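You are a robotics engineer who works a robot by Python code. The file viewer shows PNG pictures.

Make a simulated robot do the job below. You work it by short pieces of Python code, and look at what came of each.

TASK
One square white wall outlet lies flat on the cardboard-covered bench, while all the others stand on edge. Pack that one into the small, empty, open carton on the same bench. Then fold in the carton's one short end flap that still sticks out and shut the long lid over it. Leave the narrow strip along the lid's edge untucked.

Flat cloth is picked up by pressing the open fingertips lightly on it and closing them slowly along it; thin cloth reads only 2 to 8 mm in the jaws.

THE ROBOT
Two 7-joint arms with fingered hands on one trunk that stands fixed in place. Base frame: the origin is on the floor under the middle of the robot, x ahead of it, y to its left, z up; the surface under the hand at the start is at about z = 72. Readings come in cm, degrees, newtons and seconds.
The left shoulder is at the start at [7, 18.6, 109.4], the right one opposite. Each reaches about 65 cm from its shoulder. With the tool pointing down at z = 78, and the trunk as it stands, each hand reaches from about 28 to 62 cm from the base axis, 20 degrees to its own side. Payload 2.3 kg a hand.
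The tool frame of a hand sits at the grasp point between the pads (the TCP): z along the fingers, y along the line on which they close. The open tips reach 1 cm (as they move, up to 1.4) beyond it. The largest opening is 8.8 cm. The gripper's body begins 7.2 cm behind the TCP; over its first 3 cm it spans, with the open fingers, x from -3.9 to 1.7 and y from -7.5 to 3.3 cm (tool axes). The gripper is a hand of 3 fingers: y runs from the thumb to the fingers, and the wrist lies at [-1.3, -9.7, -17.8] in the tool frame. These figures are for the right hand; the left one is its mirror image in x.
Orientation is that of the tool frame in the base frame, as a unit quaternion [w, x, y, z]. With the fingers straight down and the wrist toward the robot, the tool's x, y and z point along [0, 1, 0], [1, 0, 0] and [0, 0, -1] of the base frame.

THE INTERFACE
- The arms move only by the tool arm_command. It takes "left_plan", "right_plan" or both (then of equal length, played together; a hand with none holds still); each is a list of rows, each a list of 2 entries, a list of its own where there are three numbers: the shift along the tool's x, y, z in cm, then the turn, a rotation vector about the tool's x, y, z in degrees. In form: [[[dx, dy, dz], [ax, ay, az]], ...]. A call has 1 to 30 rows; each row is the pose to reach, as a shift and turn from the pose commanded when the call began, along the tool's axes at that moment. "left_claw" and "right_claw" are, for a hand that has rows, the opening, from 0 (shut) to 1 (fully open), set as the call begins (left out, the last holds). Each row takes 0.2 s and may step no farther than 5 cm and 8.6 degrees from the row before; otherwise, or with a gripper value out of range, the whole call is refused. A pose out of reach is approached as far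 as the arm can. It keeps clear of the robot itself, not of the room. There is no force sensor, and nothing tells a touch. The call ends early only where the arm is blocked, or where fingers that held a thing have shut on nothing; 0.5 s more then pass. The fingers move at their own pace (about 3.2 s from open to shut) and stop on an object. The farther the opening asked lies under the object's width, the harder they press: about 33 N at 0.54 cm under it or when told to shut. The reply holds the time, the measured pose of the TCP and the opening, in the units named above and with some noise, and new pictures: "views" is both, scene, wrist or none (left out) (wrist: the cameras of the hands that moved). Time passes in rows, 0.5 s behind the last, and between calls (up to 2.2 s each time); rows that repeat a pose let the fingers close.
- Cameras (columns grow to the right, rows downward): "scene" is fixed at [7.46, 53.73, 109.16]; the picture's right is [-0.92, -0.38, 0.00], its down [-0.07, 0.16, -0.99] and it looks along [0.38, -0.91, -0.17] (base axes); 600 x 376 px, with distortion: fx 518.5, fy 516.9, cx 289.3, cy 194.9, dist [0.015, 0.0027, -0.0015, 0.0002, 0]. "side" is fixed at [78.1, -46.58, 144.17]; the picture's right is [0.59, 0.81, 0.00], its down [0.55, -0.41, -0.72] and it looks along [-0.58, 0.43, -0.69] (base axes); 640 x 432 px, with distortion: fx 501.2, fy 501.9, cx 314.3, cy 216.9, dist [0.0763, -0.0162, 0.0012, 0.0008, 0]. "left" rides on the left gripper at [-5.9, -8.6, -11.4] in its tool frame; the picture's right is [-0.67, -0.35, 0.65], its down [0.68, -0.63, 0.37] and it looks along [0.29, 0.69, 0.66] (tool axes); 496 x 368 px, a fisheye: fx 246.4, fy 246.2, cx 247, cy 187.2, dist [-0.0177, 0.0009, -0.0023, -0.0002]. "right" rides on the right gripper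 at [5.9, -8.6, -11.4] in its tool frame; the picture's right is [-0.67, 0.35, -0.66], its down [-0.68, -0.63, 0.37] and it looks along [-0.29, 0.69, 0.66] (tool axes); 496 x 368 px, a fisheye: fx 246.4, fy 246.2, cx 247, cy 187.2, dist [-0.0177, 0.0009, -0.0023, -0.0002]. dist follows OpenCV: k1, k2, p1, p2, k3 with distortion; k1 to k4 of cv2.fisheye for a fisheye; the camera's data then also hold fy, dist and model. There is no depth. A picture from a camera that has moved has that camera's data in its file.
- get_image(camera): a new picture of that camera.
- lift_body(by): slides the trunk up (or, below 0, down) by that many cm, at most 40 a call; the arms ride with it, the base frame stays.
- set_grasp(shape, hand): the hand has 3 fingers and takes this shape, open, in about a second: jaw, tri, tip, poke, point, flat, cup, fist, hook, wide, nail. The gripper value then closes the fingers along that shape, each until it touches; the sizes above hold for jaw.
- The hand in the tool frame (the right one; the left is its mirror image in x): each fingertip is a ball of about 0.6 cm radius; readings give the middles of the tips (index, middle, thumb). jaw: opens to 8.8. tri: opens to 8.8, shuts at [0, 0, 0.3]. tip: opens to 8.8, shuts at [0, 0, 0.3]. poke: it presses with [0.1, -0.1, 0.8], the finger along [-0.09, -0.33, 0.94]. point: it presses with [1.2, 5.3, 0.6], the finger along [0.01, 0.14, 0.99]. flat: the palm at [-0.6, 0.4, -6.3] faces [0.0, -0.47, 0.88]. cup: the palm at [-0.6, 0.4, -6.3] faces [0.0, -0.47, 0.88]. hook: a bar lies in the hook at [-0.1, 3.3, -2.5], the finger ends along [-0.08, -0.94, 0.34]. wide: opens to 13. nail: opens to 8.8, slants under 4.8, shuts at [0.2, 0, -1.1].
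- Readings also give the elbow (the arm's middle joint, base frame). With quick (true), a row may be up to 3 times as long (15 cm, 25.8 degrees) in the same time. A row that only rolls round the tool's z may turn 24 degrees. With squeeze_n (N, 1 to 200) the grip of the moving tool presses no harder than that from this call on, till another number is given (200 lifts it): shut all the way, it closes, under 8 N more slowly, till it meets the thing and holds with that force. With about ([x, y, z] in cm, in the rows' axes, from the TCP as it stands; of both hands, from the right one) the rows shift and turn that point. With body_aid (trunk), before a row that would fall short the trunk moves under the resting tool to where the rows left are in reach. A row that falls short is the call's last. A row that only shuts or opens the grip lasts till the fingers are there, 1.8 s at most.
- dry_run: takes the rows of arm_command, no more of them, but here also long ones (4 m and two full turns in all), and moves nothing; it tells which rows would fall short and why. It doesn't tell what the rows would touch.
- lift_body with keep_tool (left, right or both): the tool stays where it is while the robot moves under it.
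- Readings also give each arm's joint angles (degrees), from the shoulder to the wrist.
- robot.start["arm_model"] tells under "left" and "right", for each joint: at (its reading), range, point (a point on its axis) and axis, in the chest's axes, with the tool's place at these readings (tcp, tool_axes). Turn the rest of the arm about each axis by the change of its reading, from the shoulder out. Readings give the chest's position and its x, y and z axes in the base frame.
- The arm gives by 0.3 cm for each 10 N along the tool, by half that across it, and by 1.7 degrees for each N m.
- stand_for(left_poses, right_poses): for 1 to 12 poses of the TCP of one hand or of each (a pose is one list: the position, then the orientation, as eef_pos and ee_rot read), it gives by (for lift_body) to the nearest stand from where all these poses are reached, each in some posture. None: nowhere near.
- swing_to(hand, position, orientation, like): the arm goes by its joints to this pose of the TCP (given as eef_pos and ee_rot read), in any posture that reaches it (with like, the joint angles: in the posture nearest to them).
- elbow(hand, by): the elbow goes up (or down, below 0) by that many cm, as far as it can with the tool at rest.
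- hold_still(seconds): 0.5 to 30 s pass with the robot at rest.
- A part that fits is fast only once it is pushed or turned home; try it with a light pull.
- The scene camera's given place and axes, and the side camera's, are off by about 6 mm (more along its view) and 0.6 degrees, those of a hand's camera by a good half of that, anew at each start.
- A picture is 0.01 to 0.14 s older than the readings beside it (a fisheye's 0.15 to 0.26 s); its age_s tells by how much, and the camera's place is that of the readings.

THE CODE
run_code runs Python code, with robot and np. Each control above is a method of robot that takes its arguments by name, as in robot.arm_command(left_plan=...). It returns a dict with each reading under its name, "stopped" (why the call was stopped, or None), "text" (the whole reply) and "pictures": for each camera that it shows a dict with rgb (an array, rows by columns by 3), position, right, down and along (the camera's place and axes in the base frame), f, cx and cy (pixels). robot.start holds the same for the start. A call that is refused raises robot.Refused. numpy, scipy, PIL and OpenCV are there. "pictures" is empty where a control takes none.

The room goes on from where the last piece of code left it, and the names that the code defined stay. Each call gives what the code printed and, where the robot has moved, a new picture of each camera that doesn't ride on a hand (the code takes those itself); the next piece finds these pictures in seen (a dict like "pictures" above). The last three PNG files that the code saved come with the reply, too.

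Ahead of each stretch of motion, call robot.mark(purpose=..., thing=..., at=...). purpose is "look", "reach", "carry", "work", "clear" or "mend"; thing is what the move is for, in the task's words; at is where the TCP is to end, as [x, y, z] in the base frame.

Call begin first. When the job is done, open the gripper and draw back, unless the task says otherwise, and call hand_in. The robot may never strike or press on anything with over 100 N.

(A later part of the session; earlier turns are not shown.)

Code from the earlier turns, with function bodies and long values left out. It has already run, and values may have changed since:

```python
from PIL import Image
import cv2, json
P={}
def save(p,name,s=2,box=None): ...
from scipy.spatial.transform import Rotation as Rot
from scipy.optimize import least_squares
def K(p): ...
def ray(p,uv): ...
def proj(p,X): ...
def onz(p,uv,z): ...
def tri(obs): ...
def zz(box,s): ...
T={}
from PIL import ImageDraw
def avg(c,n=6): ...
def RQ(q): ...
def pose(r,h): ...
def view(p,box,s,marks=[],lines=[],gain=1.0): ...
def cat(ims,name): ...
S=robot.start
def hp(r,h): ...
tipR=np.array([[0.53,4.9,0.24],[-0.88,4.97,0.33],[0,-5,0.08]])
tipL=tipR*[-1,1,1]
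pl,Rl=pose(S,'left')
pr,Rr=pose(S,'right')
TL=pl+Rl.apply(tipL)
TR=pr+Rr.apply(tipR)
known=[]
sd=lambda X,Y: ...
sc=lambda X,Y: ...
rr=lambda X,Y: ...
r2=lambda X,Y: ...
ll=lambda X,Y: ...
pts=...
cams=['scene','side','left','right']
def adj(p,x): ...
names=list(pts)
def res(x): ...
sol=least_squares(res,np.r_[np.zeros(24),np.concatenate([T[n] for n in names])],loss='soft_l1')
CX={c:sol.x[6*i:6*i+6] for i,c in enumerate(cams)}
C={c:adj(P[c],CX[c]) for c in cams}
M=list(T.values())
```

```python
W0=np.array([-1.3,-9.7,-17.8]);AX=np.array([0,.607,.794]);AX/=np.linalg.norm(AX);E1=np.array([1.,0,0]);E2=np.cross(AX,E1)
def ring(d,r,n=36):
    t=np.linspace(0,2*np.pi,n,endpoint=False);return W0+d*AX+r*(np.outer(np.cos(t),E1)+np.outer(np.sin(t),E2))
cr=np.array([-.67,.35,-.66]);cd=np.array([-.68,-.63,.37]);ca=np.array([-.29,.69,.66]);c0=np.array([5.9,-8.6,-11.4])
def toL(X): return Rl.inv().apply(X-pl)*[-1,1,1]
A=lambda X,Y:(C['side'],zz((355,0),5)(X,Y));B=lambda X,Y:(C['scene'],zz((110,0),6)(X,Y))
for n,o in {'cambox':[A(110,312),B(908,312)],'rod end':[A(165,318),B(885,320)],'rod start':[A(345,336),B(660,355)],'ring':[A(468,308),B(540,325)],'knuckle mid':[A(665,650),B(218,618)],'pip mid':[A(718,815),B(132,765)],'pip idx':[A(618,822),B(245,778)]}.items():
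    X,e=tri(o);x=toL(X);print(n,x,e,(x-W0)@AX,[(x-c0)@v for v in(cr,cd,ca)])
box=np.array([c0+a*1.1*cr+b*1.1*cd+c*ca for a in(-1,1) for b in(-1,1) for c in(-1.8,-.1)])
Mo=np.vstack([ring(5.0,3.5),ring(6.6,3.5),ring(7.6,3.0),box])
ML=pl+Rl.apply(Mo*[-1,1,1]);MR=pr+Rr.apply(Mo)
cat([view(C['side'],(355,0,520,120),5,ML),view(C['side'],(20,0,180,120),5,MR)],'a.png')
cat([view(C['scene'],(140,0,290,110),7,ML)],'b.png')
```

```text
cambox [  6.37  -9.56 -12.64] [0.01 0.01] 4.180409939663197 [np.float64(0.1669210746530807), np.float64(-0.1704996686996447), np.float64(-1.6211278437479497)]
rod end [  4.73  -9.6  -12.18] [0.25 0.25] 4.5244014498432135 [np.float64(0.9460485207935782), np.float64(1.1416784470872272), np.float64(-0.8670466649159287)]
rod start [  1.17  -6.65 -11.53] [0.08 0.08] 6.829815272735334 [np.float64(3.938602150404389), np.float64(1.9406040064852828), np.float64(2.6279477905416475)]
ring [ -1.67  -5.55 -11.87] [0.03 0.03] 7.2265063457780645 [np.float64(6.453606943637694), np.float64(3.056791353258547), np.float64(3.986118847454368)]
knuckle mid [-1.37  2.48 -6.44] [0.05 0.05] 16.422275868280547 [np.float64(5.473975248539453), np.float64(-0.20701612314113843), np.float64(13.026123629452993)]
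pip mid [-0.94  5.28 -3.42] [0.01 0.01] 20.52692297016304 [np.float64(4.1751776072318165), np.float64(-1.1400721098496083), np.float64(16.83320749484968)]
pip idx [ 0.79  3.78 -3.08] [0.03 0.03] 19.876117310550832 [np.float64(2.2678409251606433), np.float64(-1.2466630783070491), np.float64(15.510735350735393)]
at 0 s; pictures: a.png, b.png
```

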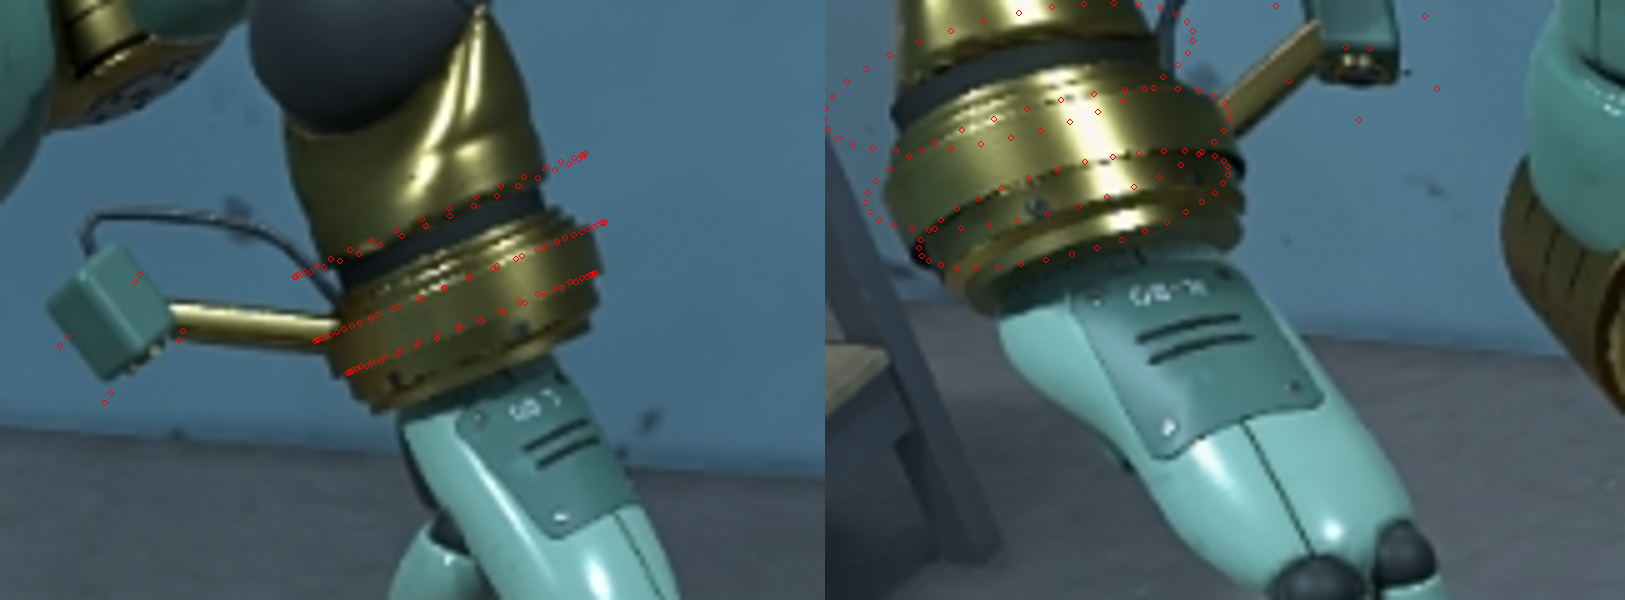

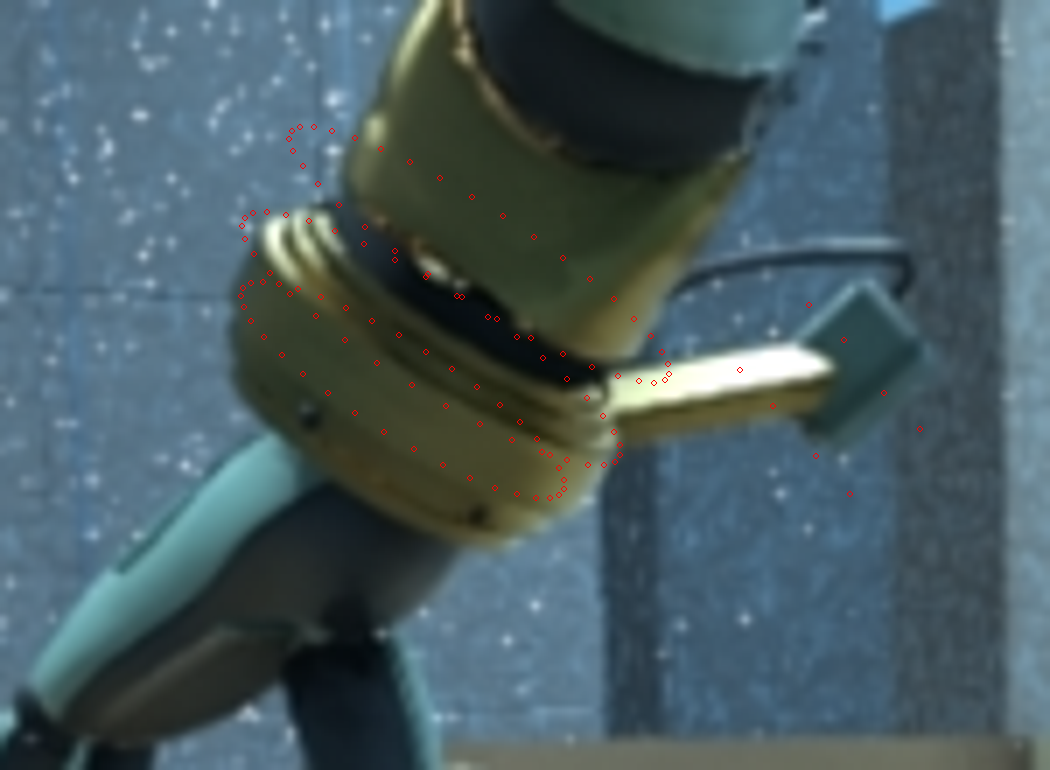

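```python
from scipy.spatial.transform import Slerp
from scipy.interpolate import PchipInterpolator
R0=Rot.from_matrix(np.array([[0,1,0],[1,0,0],[0,0,-1.]]).T)
def yaw(a): return Rot.from_euler('z',a,degrees=True)*R0
def read(n=6):
    rs=[robot.get_image(camera='side') for i in range(n)]
    o=dict(rs[-1])
    for h in['left','right']:
        if h+'_eef_pos' not in o: return o
        o[h]=(np.mean([r[h+'_eef_pos'] for r in rs],0),Rot.concatenate([RQ(r[h+'_ee_rot']) for r in rs]).mean())
        o[h+'_tips']=np.mean([r[h+'_fingertips'] for r in rs],0)
    return o
o=read(10);print(o.keys())
CMD={h:o[h] for h in['left','right']} if 'left' in o else {h:pose(S,h) for h in['left','right']}
print(CMD['right'][0],CMD['right'][1].as_quat())
def rows(h,poses,base=None):
    p0,Rz=base or CMD[h]
    return [[Rz.inv().apply(np.array(p,float)-p0).tolist(),(Rz.inv()*R).as_rotvec(degrees=True).tolist()] for p,R in poses]
OC=np.mean([T[k] for k in T if k.startswith('out ')],0)
N0=(T['top near right']+T['top near left'])/2;F0=(T['top far right']+T['top far left'])/2
u=F0-N0;u[2]=0;L=np.linalg.norm(u);u/=L;v=np.array([-u[1],u[0],0]);ez=np.array([0,0,1.]);CY=np.degrees(np.arctan2(u[1],u[0]))
def cb(a,b,z): return np.array([N0[0],N0[1],0])+a*u+b*v+z*ez
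def tocb(X): X=np.array(X)-[N0[0],N0[1],0];return np.stack([X@u,X@v,X@ez],-1)
print(OC,N0,L,CY)
for k in T: print(k,tocb(T[k]))
Rg=yaw(-44.3);G=np.array([OC[0],OC[1],73.4])
ps=[(G+[0,0,5],Rg),(G,Rg),(G+[0,0,13],Rg),(cb(7.5,0,87),yaw(CY)),(cb(7.5,0,73.6),yaw(CY))]
print(robot.dry_run(right_plan=rows('right',ps))['text'])
```

```text
dict_keys(['stopped', 'text', 'taken', 'pictures'])
[ 28.45 -35.85 109.92] [ 0.71  0.71 -0.    0.  ]
[ 28.82 -31.46  73.86] [ 33.33 -11.91  82.53] 24.346349064428153 -34.35168218050281
top near right [-0.04 -4.76 82.61]
top near left [ 0.04  4.76 82.46]
top far right [24.3  -4.74 82.38]
top far left [24.39  4.74 82.55]
bot far right [24.38 -4.88 72.13]
bot far left [24.4   4.88 71.89]
bot near right [-0.11 -4.73 71.93]
flap tip right [-3.02 -2.97 85.42]
flap tip left [-2.92  3.76 85.43]
farflap tip right [20.03 -3.13 82.61]
farflap tip left [20.12  3.58 82.56]
lid crease near [ 0.04  6.39 92.  ]
lid crease far [24.22  6.43 91.83]
out near left [  3.78 -13.68  73.82]
out near right [  2.37 -22.18  73.88]
out far left [ 12.28 -15.19  73.84]
out far right [ 10.76 -23.71  73.9 ]
right hand would fall short: row 1, 2, 3, 4, 5 (row 1: joint 4 at its end (1 is at the shoulder); short by 17.0 cm and 24.0 degrees; another posture of the arm reaches the last pose; with body_aid the robot looks for a place from which the rows are in reach)
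right fingertips at the last pose, as now bent (base frame): [[43.8, -18.4, 73.6], [43.1, -19.6, 73.5], [35.3, -13.2, 73.7]]
at 0 s; pictures: scene, side
```

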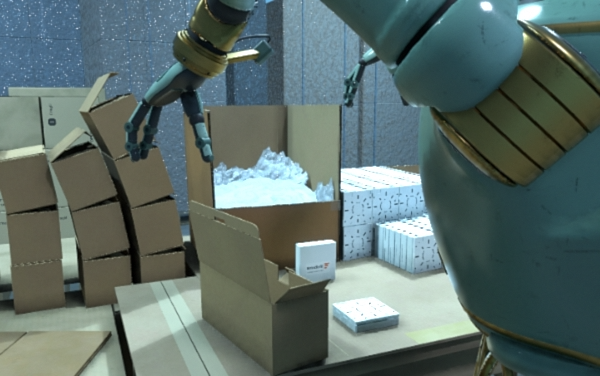

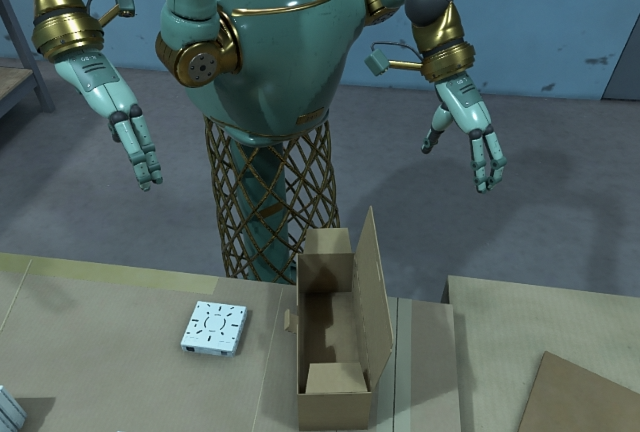

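```python
AM=S['arm_model'];CH=np.array(S['chest position']);CA=np.array(S['chest axes']).T
def fk(h,q,dz=0):
    m=AM[h];R=np.eye(3);t=np.zeros(3);J=[]
    for i in range(7):
        p=np.array(m['point'][i]);a=np.array(m['axis'][i]);a=a/np.linalg.norm(a)
        J.append(R@p+t)
        Ri=cv2.Rodrigues(a*np.radians(q[i]-m['at'][i]))[0]
        t=R@(p-Ri@p)+t;R=R@Ri
    o=CH+[0,0,dz]
    return o+CA@(R@np.array(m['tcp'])+t),CA@R@np.array(m['tool_axes']).T,o+np.array(J)@CA.T
for h in['left','right']:
    p,R,J=fk(h,S[h+'_joint angles']);print(p,R,J[[1,3,5]])
def ik(h,p,R,q0,dz=0,w=0.003):
    rg=np.array(AM[h]['range']);Rm=R.as_matrix();q0=np.clip(q0,rg[:,0]+.01,rg[:,1]-.01)
    def f(q):
        a,b,_=fk(h,q,dz);return np.r_[a-p,20*cv2.Rodrigues(b@Rm.T)[0].ravel(),w*(q-q0)]
    s=least_squares(f,q0,bounds=(rg[:,0],rg[:,1]),max_nfev=60);return s.x,np.linalg.norm(s.fun[:6])
rng=np.random.default_rng(0)
def sols(h,p,R,dz,n=25):
    rg=np.array(AM[h]['range']);out=[]
    for i in range(n):
        q,e=ik(h,p,R,rng.uniform(rg[:,0],rg[:,1]),dz,1e-4)
        if e<.05: out.append((q,fk(h,q,dz)[2][3]))
    out.sort(key=lambda a:a[1][2]);return out
for dz in(0,12):
  for nm,(p,R) in [('grasp',ps[1]),('place',ps[4])]:
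    print(dz,nm)
    for q,e in sols('right',p,R,dz,20): print('  ',q.round(),e.round())
print(robot.stand_for(right_poses=[list(p)+list(np.roll(R.as_quat(),1)) for p,R in ps])['text'])
```

```text
[ 45.84  -0.73 103.79] [[-0.  1.  0.]
 [ 1.  0. -0.]
 [-0.  0. -1.]] [[  7.09  18.61 109.56]
 [ 24.5   18.09 124.57]
 [ 36.1    0.56 121.56]]
[ 28.09 -35.63 110.31] [[-0.  1.  0.]
 [ 1.  0. -0.]
 [-0.  0. -1.]] [[  7.09 -18.58 109.55]
 [ 11.78 -17.05 132.01]
 [ 18.33 -36.88 128.06]]
0 grasp
   [156. 128. -12. 126.   1.  78. -94.] [  3. -36.  95.]
   [  3.  73. 128. 126.   6.  76. -68.] [  9. -40. 101.]
   [ 12.  75. 118. 126.   7.  76. -65.] [ 10. -40. 102.]
   [ 43.  76.  83. 126.   9.  75. -56.] [ 12. -40. 104.]
   [ 81.  70.  39. 126.  10.  73. -43.] [ 16. -40. 106.]
   [ 92.  -8. -25. 126.   6.  57.  52.] [ 30. -17. 108.]
   [ 98.  54.  14. 126.  12.  69. -23.] [ 21. -37. 109.]
   [101.  34.  -0. 126.  12.  64.  -1.] [ 26. -32. 111.]
0 place
   [  54.   37.   89.  104. -160.  -89.  112.] [ 23. -30.  98.]
   [ 55.  37.  87. 104.  21.  88. -67.] [ 23. -30.  98.]
   [  63.   36.   76.  104. -154.  -85.  120.] [ 25. -30. 100.]
   [ 70.  34.  67. 104.  29.  82. -55.] [ 26. -30. 102.]
   [ 78.  30.  57. 104.  34.  78. -48.] [ 27. -28. 104.]
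   [ 86.  24.  45. 104.  39.  72. -39.] [ 28. -26. 107.]
   [  98.    7.   23.  104. -133.  -57.  159.] [ 30. -20. 111.]
   [ 100.    1.   18.  104. -131.  -52.  164.] [ 30. -18. 112.]
   [102.  -5.  13. 104.  50.  46. -10.] [ 30. -16. 112.]
   [103. -10.   9. 104.  50.  43.  -5.] [ 30. -14. 112.]
   [ 104.  -21.   -1.  104. -132.  -33. -172.] [ 28. -10. 112.]
   [104. -20.   0. 104.  49.  34.   6.] [ 29. -11. 112.]
12 grasp
   [  -2.  -23. -129.   91.   -8.   35.  172.] [  8. -11. 100.]
   [  -2.  -23. -129.   91.   -8.   35.  172.] [  8. -11. 100.]
   [  -2.  -23. -129.   91.   -8.   35.  172.] [  8. -11. 100.]
   [166. 141. -28.  91. -14.  56. -86.] [  5. -32. 103.]
   [170. 137. -36.  91. -13.  57. -80.] [  6. -33. 104.]
   [  55.  -19.  -43.   91. -163.  -42. -108.] [ 24. -13. 108.]
   [ 32.  55.  79.  91.  -2.  61. -43.] [ 15. -36. 109.]
   [ 54.  48.  46.  91.   4.  61. -24.] [ 20. -34. 110.]
   [  69.   10.   -7.   91. -164.  -53. -153.] [ 27. -23. 111.]
   [69. 12. -4. 91. 16. 53. 24.] [ 27. -24. 111.]
   [64. 37. 25. 91.  8. 59. -9.] [ 23. -32. 111.]
   [68. 27. 12. 91. 12. 57.  5.] [ 25. -29. 112.]
   [68. 27. 12. 91. 12. 57.  5.] [ 25. -29. 112.]
   [69. 24.  8. 91. 13. 56.  9.] [ 26. -27. 112.]
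12 place
   [ 13.  11. 140.  68. 159. -62.  82.] [ 14. -22. 100.]
   [ 17.  15. 132.  68. 164. -64.  88.] [ 15. -23. 100.]
   [ 18.  16. 128.  68. -14.  64. -90.] [ 15. -23. 101.]
   [ 42.  22.  84.  68.  10.  65. -62.] [ 22. -25. 105.]
   [ 44.  22.  80.  68.  12.  65. -60.] [ 22. -25. 105.]
   [  51.   20.   66.   68. -161.  -63.  128.] [ 24. -24. 107.]
   [ 55.  18.  58.  68.  23.  61. -47.] [ 25. -24. 108.]
   [ 58.  16.  51.  68.  27.  60. -43.] [ 26. -23. 109.]
   [ 60.  14.  47.  68.  29.  58. -40.] [ 26. -23. 109.]
   [ 69.   1.  21.  68.  43.  48. -23.] [ 28. -18. 111.]
   [ 70.  -1.  17.  68.  45.  46. -20.] [ 28. -17. 112.]
   [ 71.  -6.   9.  68.  48.  43. -15.] [ 28. -16. 112.]
   [ 72. -13.  -2.  68.  53.  37.  -7.] [ 28. -13. 112.]
   [ 71. -16.  -7.  68.  55.  34.  -4.] [ 27. -12. 112.]
by: 10.0
at 0 s; pictures: scene, side
```

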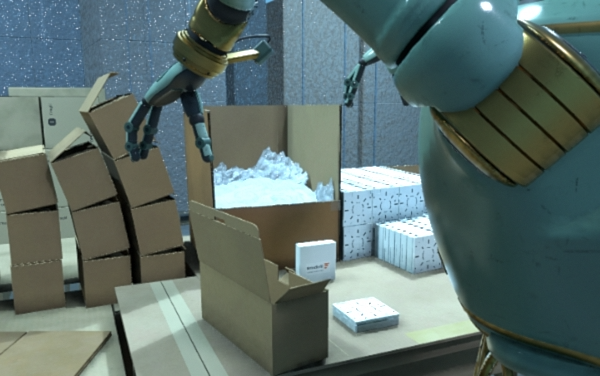

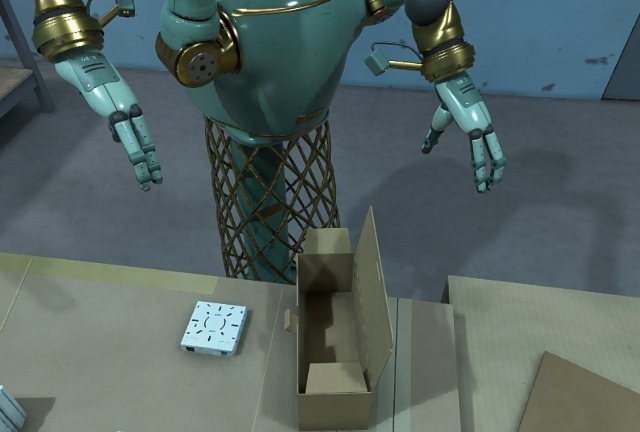

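```python
q0,e=ik('right',*CMD['right'],np.array(S['right_joint angles']),10);print(q0,e)
for like in ([60,55,50,110,5,65,-35],[85,30,10,110,12,60,0]):
    q1,e=ik('right',G+[0,0,8],Rg,np.array(like,float),10);print(q1,e)
    for t in np.linspace(0,1,11):
        p,R,J=fk('right',q0+(q1-q0)*t,10);print(round(t,1),p,tocb(p),'wrist',J[5],'elbow',J[3])
print('standing outlet',tri([(C['scene'],zz((170,180),5)(632,318)),(C['right'],zz((0,0),2)(434,452))]))
print('big box corner',tri([(C['scene'],zz((170,180),5)(850,100)),(C['right'],zz((0,0),2)(560,575))]))
print('stack',onz(C['scene'],zz((170,180),5)(1220,470),72),onz(C['scene'],zz((170,180),5)(868,405),72))
```

```text
[ 166.56    2.9   -62.24  128.38   68.88  -45.63 -112.63] 0.003223341508948763
[ 68.6   68.91  49.89 121.27   7.85  71.73 -43.16] 0.0009788991132047905
0.0 [ 28.45 -35.85 109.92] [  9.47 -22.52 109.92] wrist [ 18.77 -37.1  127.71] elbow [ 13.42 -21.78 141.43]
0.1 [ 26.92 -34.17 103.07] [  7.27 -22.   103.07] wrist [ 22.46 -36.19 122.76] elbow [ 17.21 -24.12 139.44]
0.2 [ 24.93 -32.4   97.38] [  4.62 -21.66  97.38] wrist [ 24.65 -34.56 117.56] elbow [ 20.34 -26.34 136.67]
0.3 [ 23.11 -30.43  92.63] [  2.01 -21.05  92.63] wrist [ 25.51 -32.45 112.68] elbow [ 22.64 -28.43 133.34]
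0.4 [ 21.87 -28.21  88.62] [ -0.27 -19.92  88.62] wrist [ 25.39 -30.11 108.51] elbow [ 24.01 -30.38 129.71]
0.5 [ 21.41 -25.88  85.31] [ -1.96 -18.26  85.31] wrist [ 24.7  -27.86 105.24] elbow [ 24.45 -32.2  126.03]
0.6 [ 21.88 -23.88  82.75] [ -2.71 -16.34  82.75] wrist [ 23.79 -25.96 102.85] elbow [ 23.99 -33.89 122.56]
0.7 [ 23.24 -22.87  81.  ] [ -2.16 -14.74  81.  ] wrist [ 22.91 -24.65 101.21] elbow [ 22.72 -35.45 119.51]
0.8 [ 25.23 -23.55  80.09] [ -0.13 -14.18  80.09] wrist [ 22.17 -24.12 100.15] elbow [ 20.79 -36.88 117.08]
0.9 [ 27.31 -26.41  80.13] [  3.21 -15.37  80.13] wrist [ 21.56 -24.44  99.49] elbow [ 18.4  -38.17 115.4 ]
1.0 [ 28.82 -31.46  81.4 ] [  7.3  -18.69  81.4 ] wrist [ 21.   -25.6   99.19] elbow [ 15.75 -39.29 114.57]
[ 95.13  34.68   2.85 121.26  11.73  64.58  -0.6 ] 0.0006699973471345296
0.0 [ 28.45 -35.85 109.92] [  9.47 -22.52 109.92] wrist [ 18.77 -37.1  127.71] elbow [ 13.42 -21.78 141.43]
0.1 [ 26.81 -36.09 105.27] [  8.26 -23.64 105.27] wrist [ 21.36 -36.62 124.82] elbow [ 16.23 -22.9  140.21]
0.2 [ 25.2  -36.57 101.39] [  7.2  -24.94 101.39] wrist [ 23.34 -35.88 121.59] elbow [ 18.8  -23.98 138.59]
0.3 [ 23.97 -37.13  98.03] [  6.49 -26.1   98.03] wrist [ 24.69 -34.93 118.19] elbow [ 21.06 -25.03 136.64]
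0.4 [ 23.29 -37.57  94.95] [  6.19 -26.84  94.95] wrist [ 25.41 -33.79 114.77] elbow [ 22.98 -26.05 134.41]
0.5 [ 23.22 -37.67  91.98] [  6.19 -26.97  91.98] wrist [ 25.58 -32.5  111.46] elbow [ 24.51 -27.03 131.96]
0.6 [ 23.7  -37.28  89.09] [  6.36 -26.38  89.09] wrist [ 25.25 -31.12 108.37] elbow [ 25.64 -27.98 129.38]
0.7 [ 24.6  -36.34  86.39] [  6.57 -25.09  86.39] wrist [ 24.54 -29.69 105.56] elbow [ 26.35 -28.9  126.71]
0.8 [ 25.83 -34.9   84.05] [  6.77 -23.21  84.05] wrist [ 23.52 -28.26 103.09] elbow [ 26.66 -29.79 124.05]
0.9 [ 27.27 -33.17  82.32] [  6.99 -20.97  82.32] wrist [ 22.32 -26.88 100.97] elbow [ 26.57 -30.66 121.44]
1.0 [ 28.82 -31.46  81.4 ] [  7.3  -18.69  81.4 ] wrist [ 21.   -25.6   99.19] elbow [ 26.1  -31.5  118.95]
standing outlet (array([ 47.55, -45.68,  80.48]), array([0.06, 0.06]))
big box corner (array([ 42.24, -61.59,  87.29]), array([0.5, 0.5]))
stack [ 24.8  -59.56  72.  ] [ 42.3  -63.54  72.  ]
at 0 s; pictures: none, as the robot has not moved
```

```python
def show(r,h=None):
    global LAST;LAST=r
    print('stopped',r['stopped'],'clock',r.get('clock'),'chest',r.get('chest position'))
    for k in([h] if h else['left','right']):
        p,R=pose(r,k);print(k,p,'cb',tocb(p),'err',p-CMD[k][0],(R*CMD[k][1].inv()).as_rotvec(degrees=True),'w',r[k+'_gripper_width'],r[k+'_fingertips'],r[k+'_joint angles'],r[k+'_elbow'])
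pre=G+[0,0,8]
robot.mark(purpose='reach',thing='flat white wall outlet',at=pre.tolist())
r=robot.lift_body(by=10,keep_tool='both');show(r)
r=robot.set_grasp(shape='wide',hand='right');show(r,'right')
r=robot.swing_to(hand='right',position=pre.tolist(),orientation=np.roll(Rg.as_quat(),1).tolist(),like=[93,42,11,121,11,66,-9])
CMD['right']=(pre,Rg);show(r);print(r['text'])
# hand camera corrections in the tool frame
HC={}
for h in['left','right']:
    R=pose(S,h)[1];HC[h]=(R.inv().apply(CX[h][:3]),R.inv().apply(CX[h][3:]))
def cam(c,n=4):
    p=avg(c,n)
    if c in HC:
        R=CMD[c][1];return adj(p,np.r_[R.apply(HC[c][0]),R.apply(HC[c][1])])
    return adj(p,CX[c])
def tips(h): p,R=pose(LAST,h);return p+R.apply(np.array(LAST[h+'_fingertips']))
w1=cam('right');view(w1,(0,0,496,368),2.6,list(T.values())+list(tips('right'))).save('a.png')
```

```text
stopped None clock 2.1 chest [0.45, -0.27, 119.43]
left [ 46.14  -0.98 103.39] cb [  4.4   16.25 103.39] err [-0.06 -0.08 -0.17] [0.08 0.08 0.  ] w 8.77 [[-0.49, 4.9, 0.28], [0.9, 5.02, 0.35], [-0.01, -4.97, 0.06]] [124.9, 0.0, 50.3, 90.8, 86.5, 50.4, -87.1] [26.38, 16.94, 131.42]
right [ 28.37 -35.77 110.02] cb [  9.36 -22.5  110.02] err [-0.08  0.08  0.1 ] [ 0.08  0.08 -0.  ] w 8.76 [[0.58, 4.9, 0.2], [-0.86, 4.91, 0.33], [0.0, -5.01, 0.08]] [168.9, 2.6, -62.1, 129.3, 66.7, -44.6, -111.3] [12.54, -21.82, 141.46]
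stopped None clock 3.0 chest [0.45, -0.27, 119.42]
right [ 28.38 -35.78 110.06] cb [  9.38 -22.5  110.06] err [-0.07  0.07  0.14] [ 0.08  0.08 -0.  ] w 12.9 [[0.53, 6.92, -1.15], [-0.97, 7.01, -1.05], [0.02, -6.96, -1.17]] [168.9, 2.5, -62.2, 129.2, 66.6, -44.7, -111.1] [12.43, -21.6, 141.61]
stopped None clock 5.6 chest [0.63, -0.23, 119.44]
left [ 46.24  -0.98 103.56] cb [  4.48  16.31 103.56] err [ 0.04 -0.08  0.  ] [0.08 0.08 0.  ] w 8.77 [[-0.49, 4.9, 0.28], [0.9, 5.02, 0.35], [-0.01, -4.97, 0.06]] [125.1, 0.1, 50.4, 90.9, 86.7, 50.4, -87.3] [26.44, 16.97, 131.54]
right [ 29.   -31.57  81.38] cb [  7.51 -18.67  81.38] err [ 0.18 -0.11 -0.02] [ 0.04 -0.11  0.1 ] w 12.98 [[0.57, 7.01, -1.22], [-0.83, 7.13, -1.09], [0.01, -7.07, -1.23]] [94.4, 42.4, 8.2, 122.4, 10.9, 67.5, -9.1] [24.27, -33.8, 118.72]
clock: 5.6
left_eef_pos: [46.24, -0.98, 103.56]
left_ee_rot: [-0.002, 0.707, 0.708, 0.0]
left_gripper_width: 8.77
left_shape: jaw
left_fingertips: [[-0.49, 4.9, 0.28], [0.9, 5.02, 0.35], [-0.01, -4.97, 0.06]]
left_joint angles: [125.1, 0.1, 50.4, 90.9, 86.7, 50.4, -87.3]
left_elbow: [26.44, 16.97, 131.54]
right_eef_pos: [29.0, -31.57, 81.38]
right_ee_rot: [0.0, 0.921, 0.389, 0.001]
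right_gripper_width: 12.98
right_shape: wide
right_fingertips: [[0.57, 7.01, -1.22], [-0.83, 7.13, -1.09], [0.01, -7.07, -1.23]]
right_joint angles: [94.4, 42.4, 8.2, 122.4, 10.9, 67.5, -9.1]
right_elbow: [24.27, -33.8, 118.72]
trunk travel left (down, up): [-75.2, 8.8]
chest position: [0.63, -0.23, 119.44]
chest axes: [[1.0, 0.0, -0.0047], [0.0, 1.0, 0.0023], [0.0047, -0.0023, 1.0]]
at 6 s; pictures: scene, side, a.png
```

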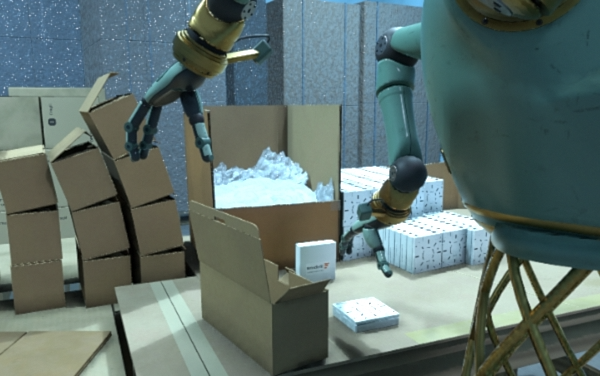

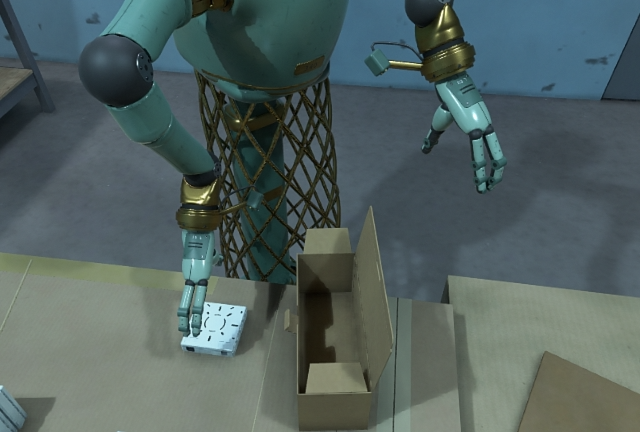

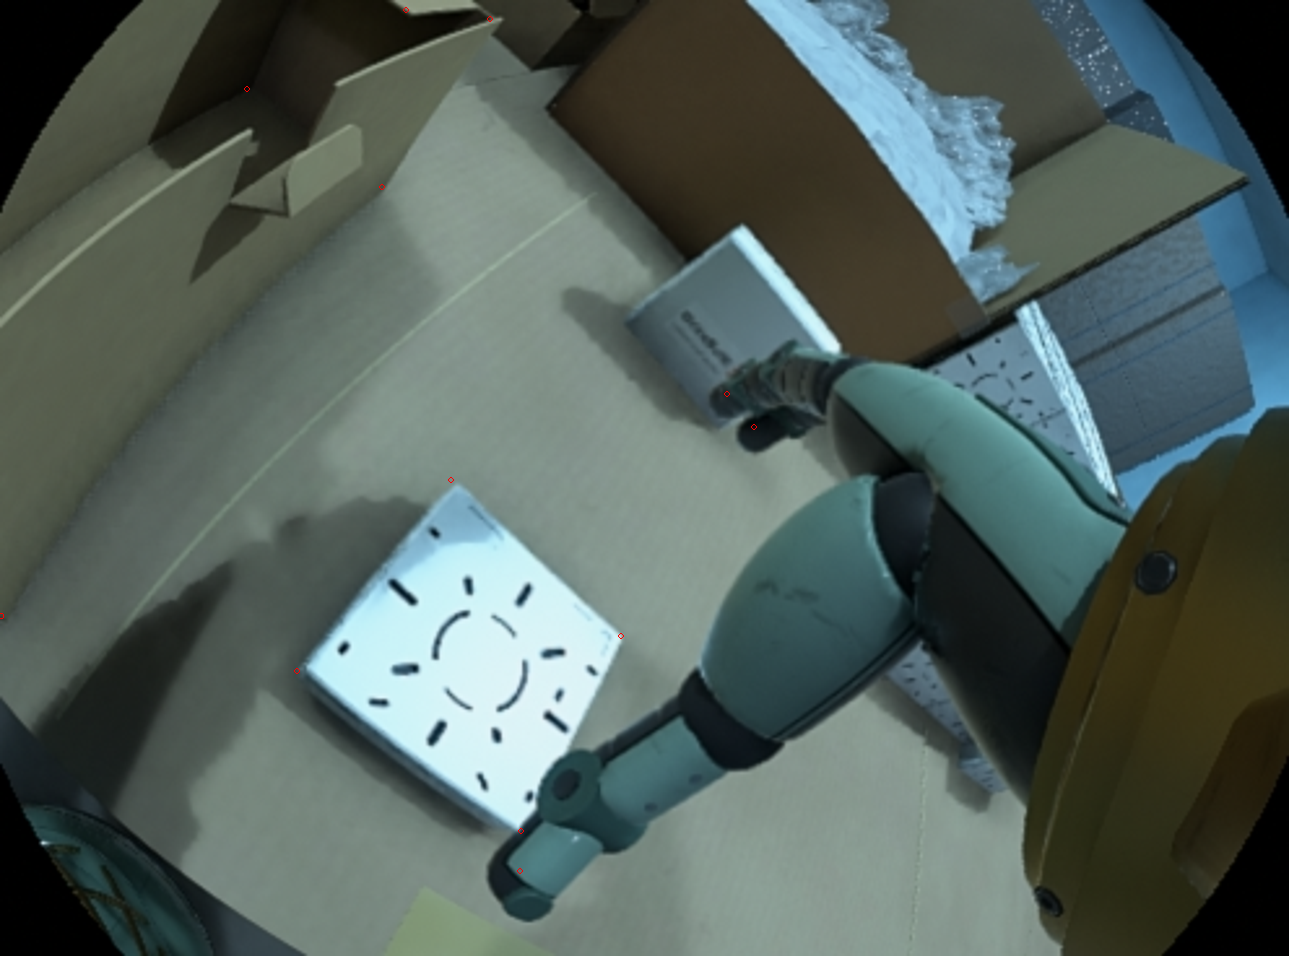

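```python
z26=zz((0,0),2.6)
cs=np.array([onz(w1,z26(*a),73.85) for a in[(303,668),(456,482),(622,637)]]);print(cs,np.linalg.norm(np.diff(cs,axis=0),axis=1),(cs[0]+cs[2])/2,[np.degrees(np.arctan2(d[1],d[0])) for d in np.diff(cs,axis=0)])
def ease(n): t=np.arange(1,n+1)/n;return (1-np.cos(np.pi*t))/2
def line(a,b,n,e=True):
    ts=ease(n) if e else np.arange(1,n+1)/n
    sl=Slerp([0,1],Rot.concatenate([a[1],b[1]]));return [(a[0]+(b[0]-a[0])*t,sl(min(t,1))) for t in ts]
def go(right=None,left=None,**kw):
    a={}
    if right:a['right_plan']=rows('right',right)
    if left:a['left_plan']=rows('left',left)
    r=robot.arm_command(**a,**kw)
    if right:CMD['right']=right[-1]
    if left:CMD['left']=left[-1]
    show(r,None if right and left else 'right' if right else 'left');return r
oc=(OC+(cs[0]+cs[2])/2)/2
G=np.array([oc[0],oc[1],73.45])+Rg.apply([-.15,0,0]);print(G)
print(robot.dry_run(right_plan=rows('right',[(G,Rg),(G+[0,0,13],Rg),(cb(7.5,0,87),yaw(CY)),(cb(7.5,0,73.6),yaw(CY))]))['text'])
```

```text
[[ 28.8  -25.53  73.85]
 [ 34.84 -31.59  73.85]
 [ 28.79 -37.66  73.85]] [8.55 8.57] [ 28.79 -31.6   73.85] [np.float64(-45.08967025721827), np.float64(-134.9074497961914)]
[ 28.7  -31.64  73.45]
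every row is in reach
right fingertips at the last pose, as now bent (base frame): [[45.6, -19.7, 74.8], [44.9, -20.9, 74.7], [33.7, -12.1, 74.9]]
at 6 s; pictures: scene, side
```

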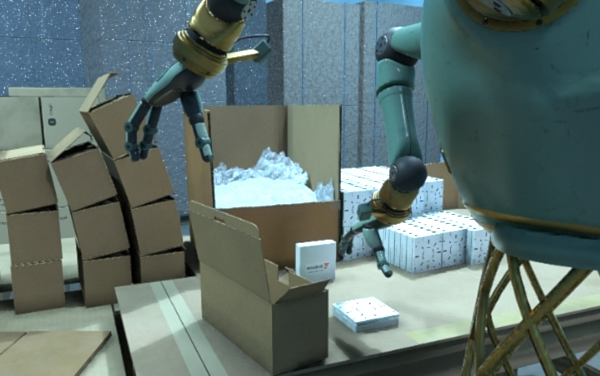

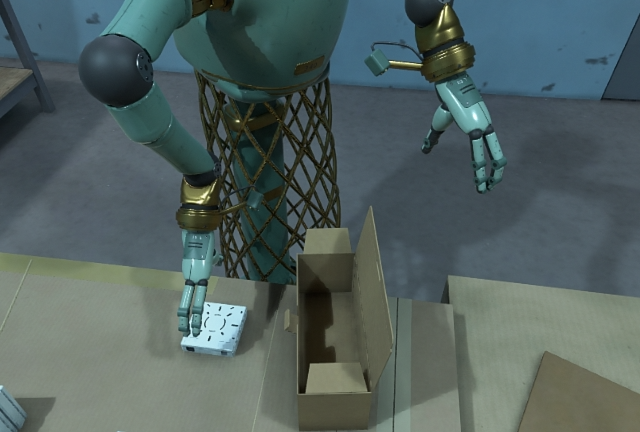

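```python
CMD['right']=(np.array([28.96,-31.55,81.4]),Rg)
Rg=yaw(-44.8);G[2]=73.35
robot.mark(purpose='reach',thing='flat white wall outlet',at=G.tolist())
r=go(right=line(CMD['right'],(G,Rg),7),right_claw=0.77)
w2=cam('right');view(w2,(0,0,496,368),2.6,list(T.values())+list(tips('right'))).save('a.png')
cat([view(cam('scene'),(315,250,425,350),7,tips('right')),view(cam('side'),(160,270,270,370),7,tips('right'))],'b.png');print(tips('right'))
```

```text
stopped None clock 7.6 chest [0.64, -0.22, 119.44]
right [ 28.81 -31.85  73.22] cb [  7.51 -19.01  73.22] err [ 0.11 -0.21 -0.13] [ 0.02  0.26 -0.02] w 10.06 [[0.52, 5.59, -0.07], [-0.88, 5.63, 0.0], [0.0, -5.6, -0.25]] [71.7, 35.0, 16.7, 98.9, 9.8, 61.6, -2.7] [24.36, -31.26, 111.32]
[[ 33.14 -35.42  73.27]
 [ 32.18 -36.44  73.2 ]
 [ 24.84 -27.9   73.49]]
at 8 s; pictures: scene, side, a.png, b.png
```

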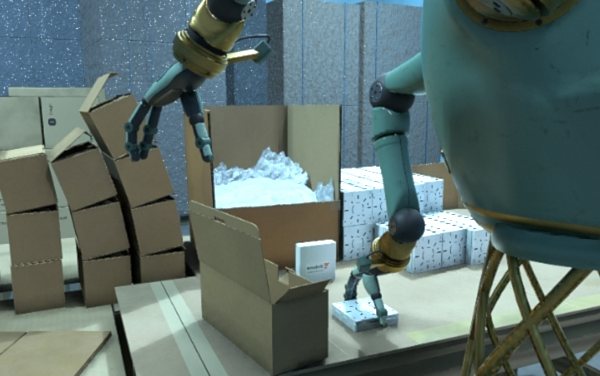

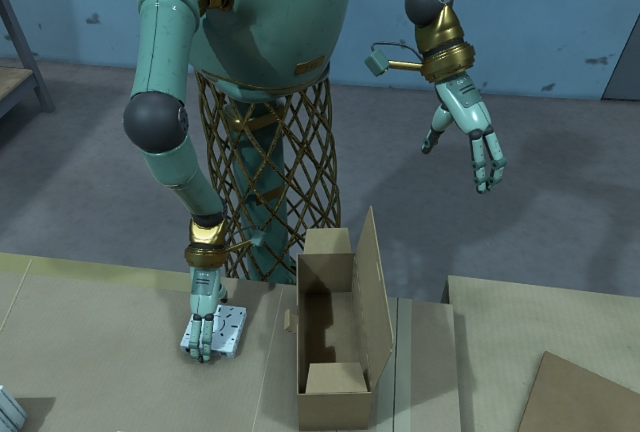

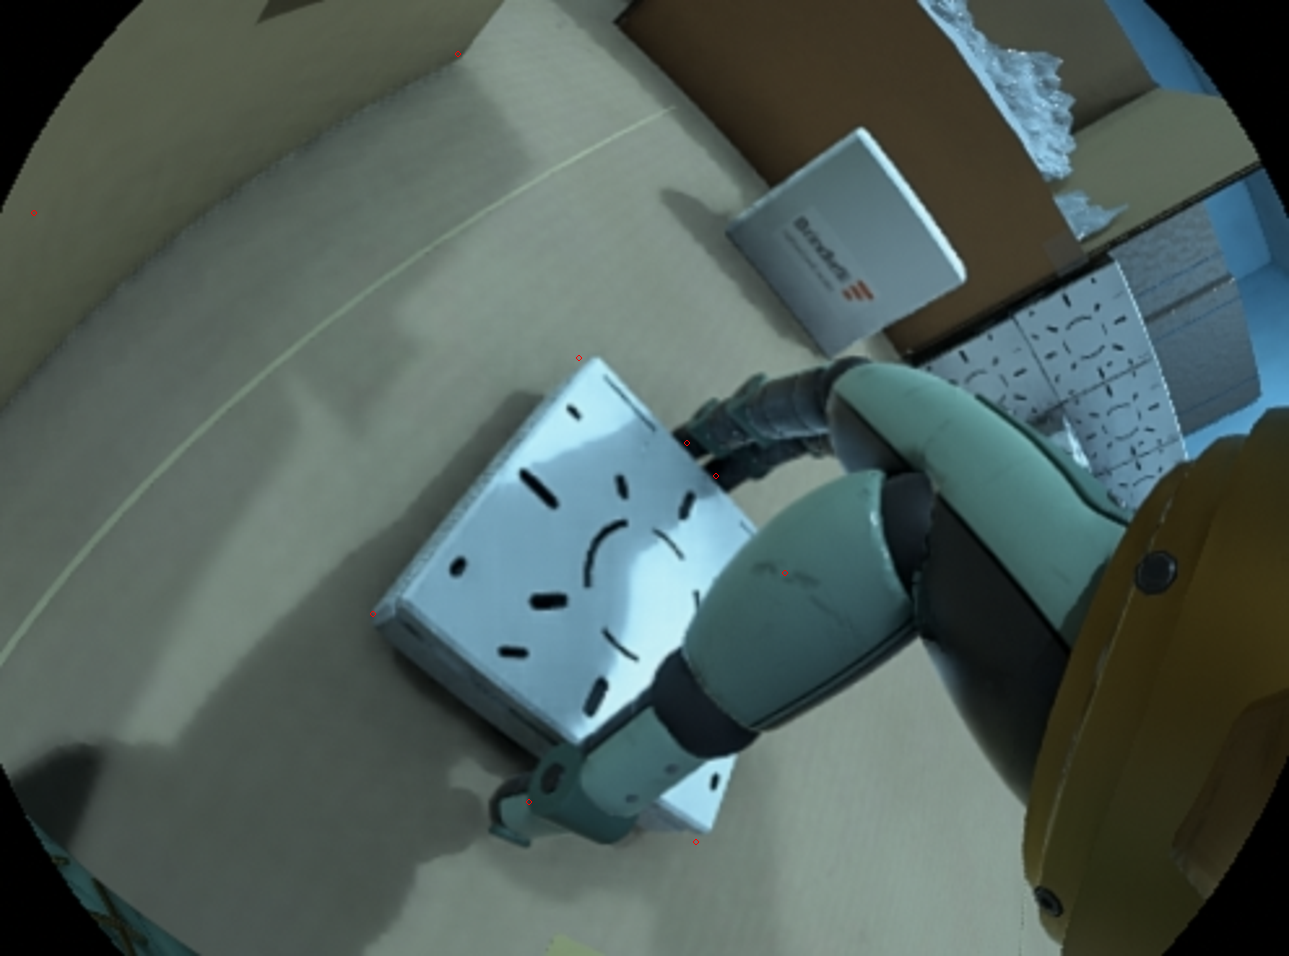

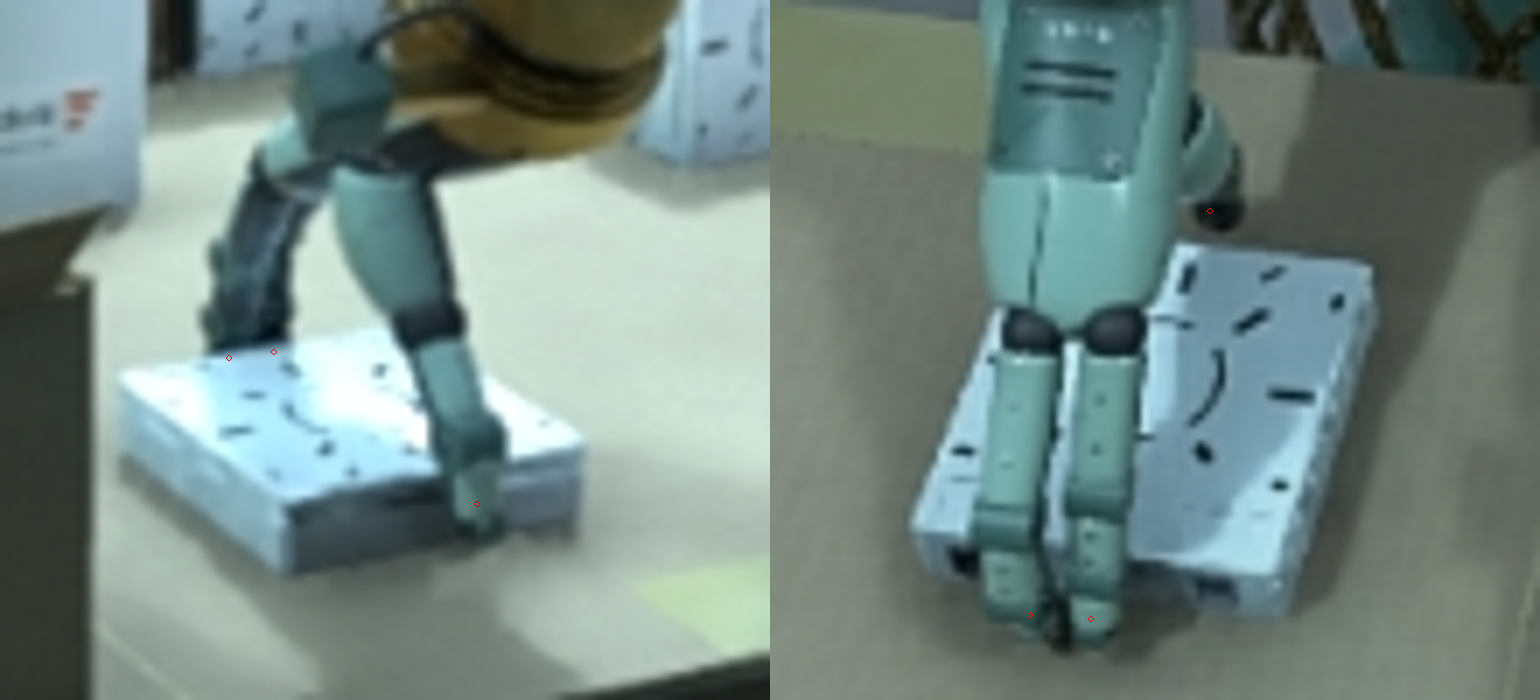

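```python
r=go(right=[CMD['right']],right_claw=0.0,squeeze_n=12)
w3=cam('right');view(w3,(0,0,496,368),2.6,list(tips('right'))).save('a.png')
cat([view(cam('scene'),(315,250,425,350),7,tips('right')),view(cam('side'),(160,270,270,370),7,tips('right'))],'b.png');print(tips('right'))
```

```text
stopped None clock 9.5 chest [0.38, -0.19, 119.56]
right [ 28.83 -31.83  73.38] cb [  7.52 -18.98  73.38] err [ 0.13 -0.19  0.03] [-0.11 -0.04 -0.02] w 8.46 [[0.53, 4.71, 0.27], [-0.98, 4.33, 0.33], [-0.08, -5.33, 0.03]] [71.9, 35.2, 16.6, 98.9, 9.7, 61.6, -2.7] [24.48, -31.32, 111.36]
[[ 32.54 -34.77  73.12]
 [ 31.21 -35.58  73.06]
 [ 24.99 -28.13  73.34]]
at 9 s; pictures: scene, side, a.png, b.png
```

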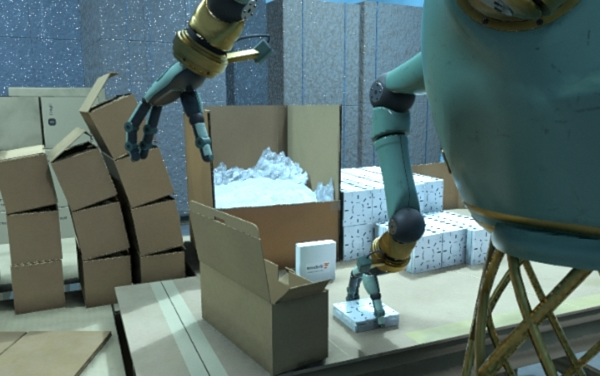

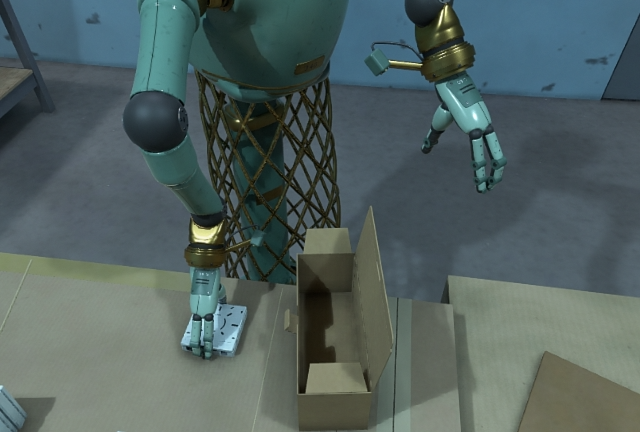

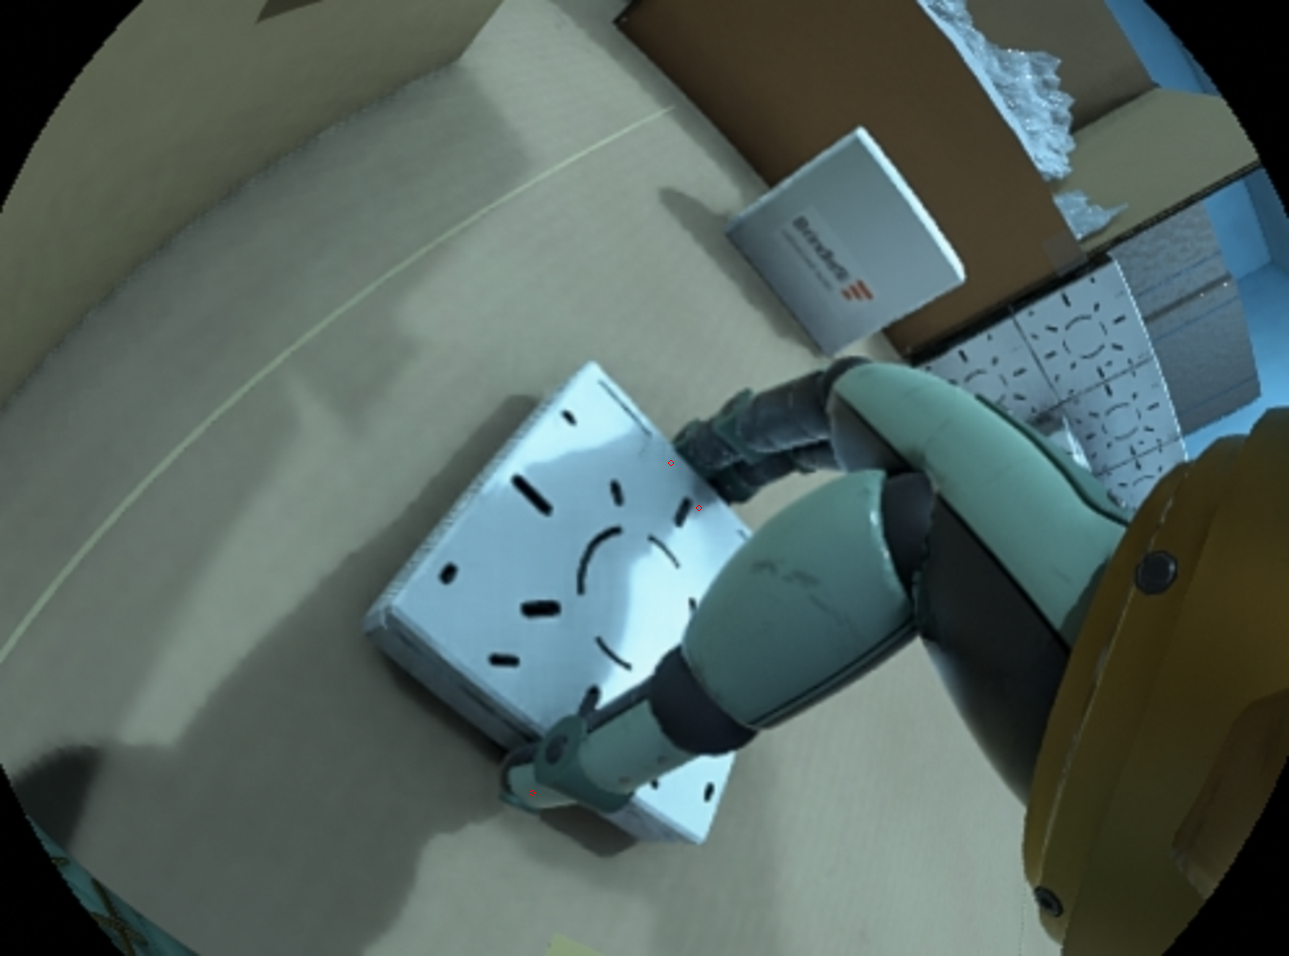

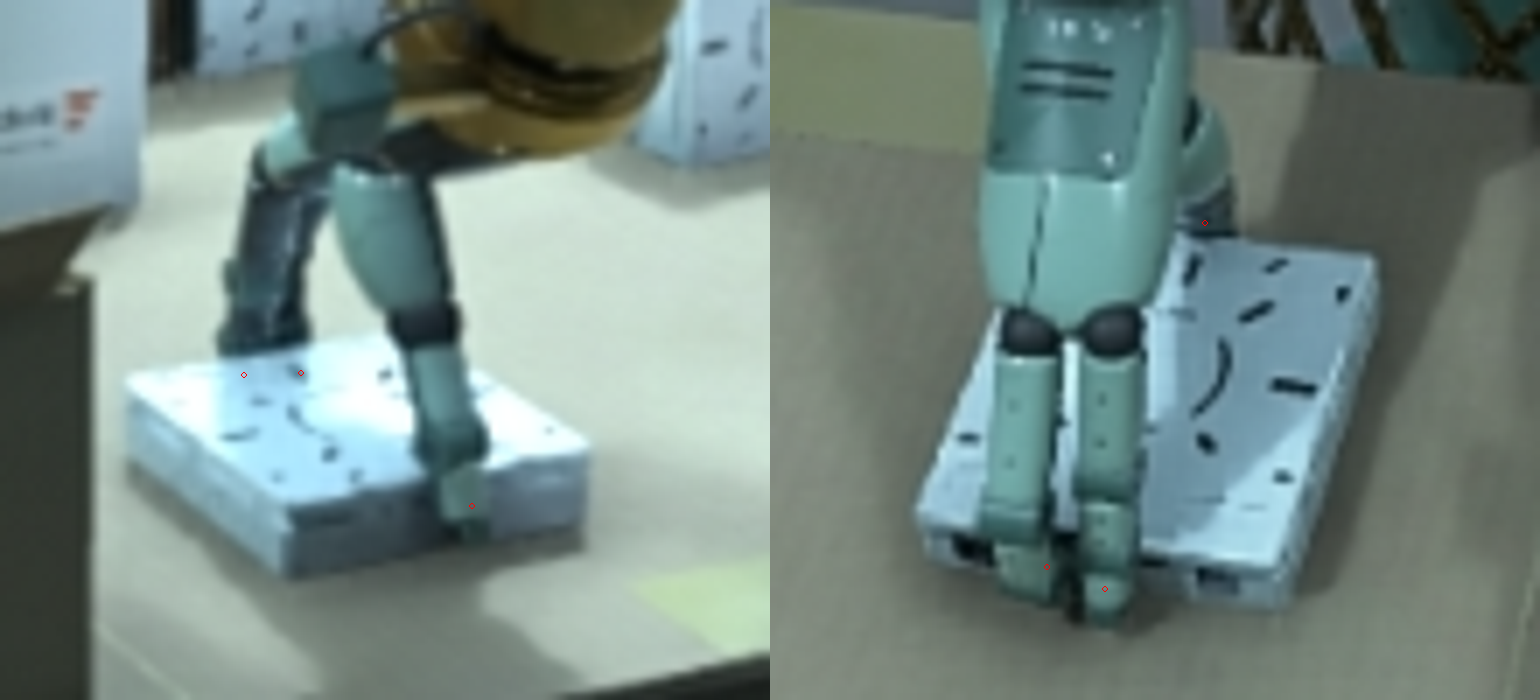

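```python
over=cb(7.5,-0.2,85.3)
robot.mark(purpose='carry',thing='flat white wall outlet',at=over.tolist())
r=go(right=line(CMD['right'],(G+[0,0,5],Rg),5))
w4=cam('right');view(w4,(0,0,496,368),2.6,list(tips('right'))).save('a.png')
cat([view(cam('scene'),(315,230,425,350),7,tips('right')),view(cam('side'),(160,250,270,370),7,tips('right'))],'b.png');print(tips('right'))
```

```text
stopped None clock 11.5 chest [0.54, -0.24, 119.45]
right [ 28.58 -31.67  78.3 ] cb [  7.22 -18.99  78.3 ] err [-0.12 -0.03 -0.05] [ 0.    0.   -0.02] w 8.44 [[0.5, 4.69, 0.4], [-0.93, 4.3, 0.39], [-0.08, -5.33, 0.03]] [85.5, 39.7, 11.3, 115.0, 10.2, 66.5, -5.7] [24.53, -32.67, 115.7]
[[ 32.26 -34.62  77.9 ]
 [ 30.97 -35.36  77.91]
 [ 24.74 -27.97  78.27]]
at 11 s; pictures: scene, side, a.png, b.png
```

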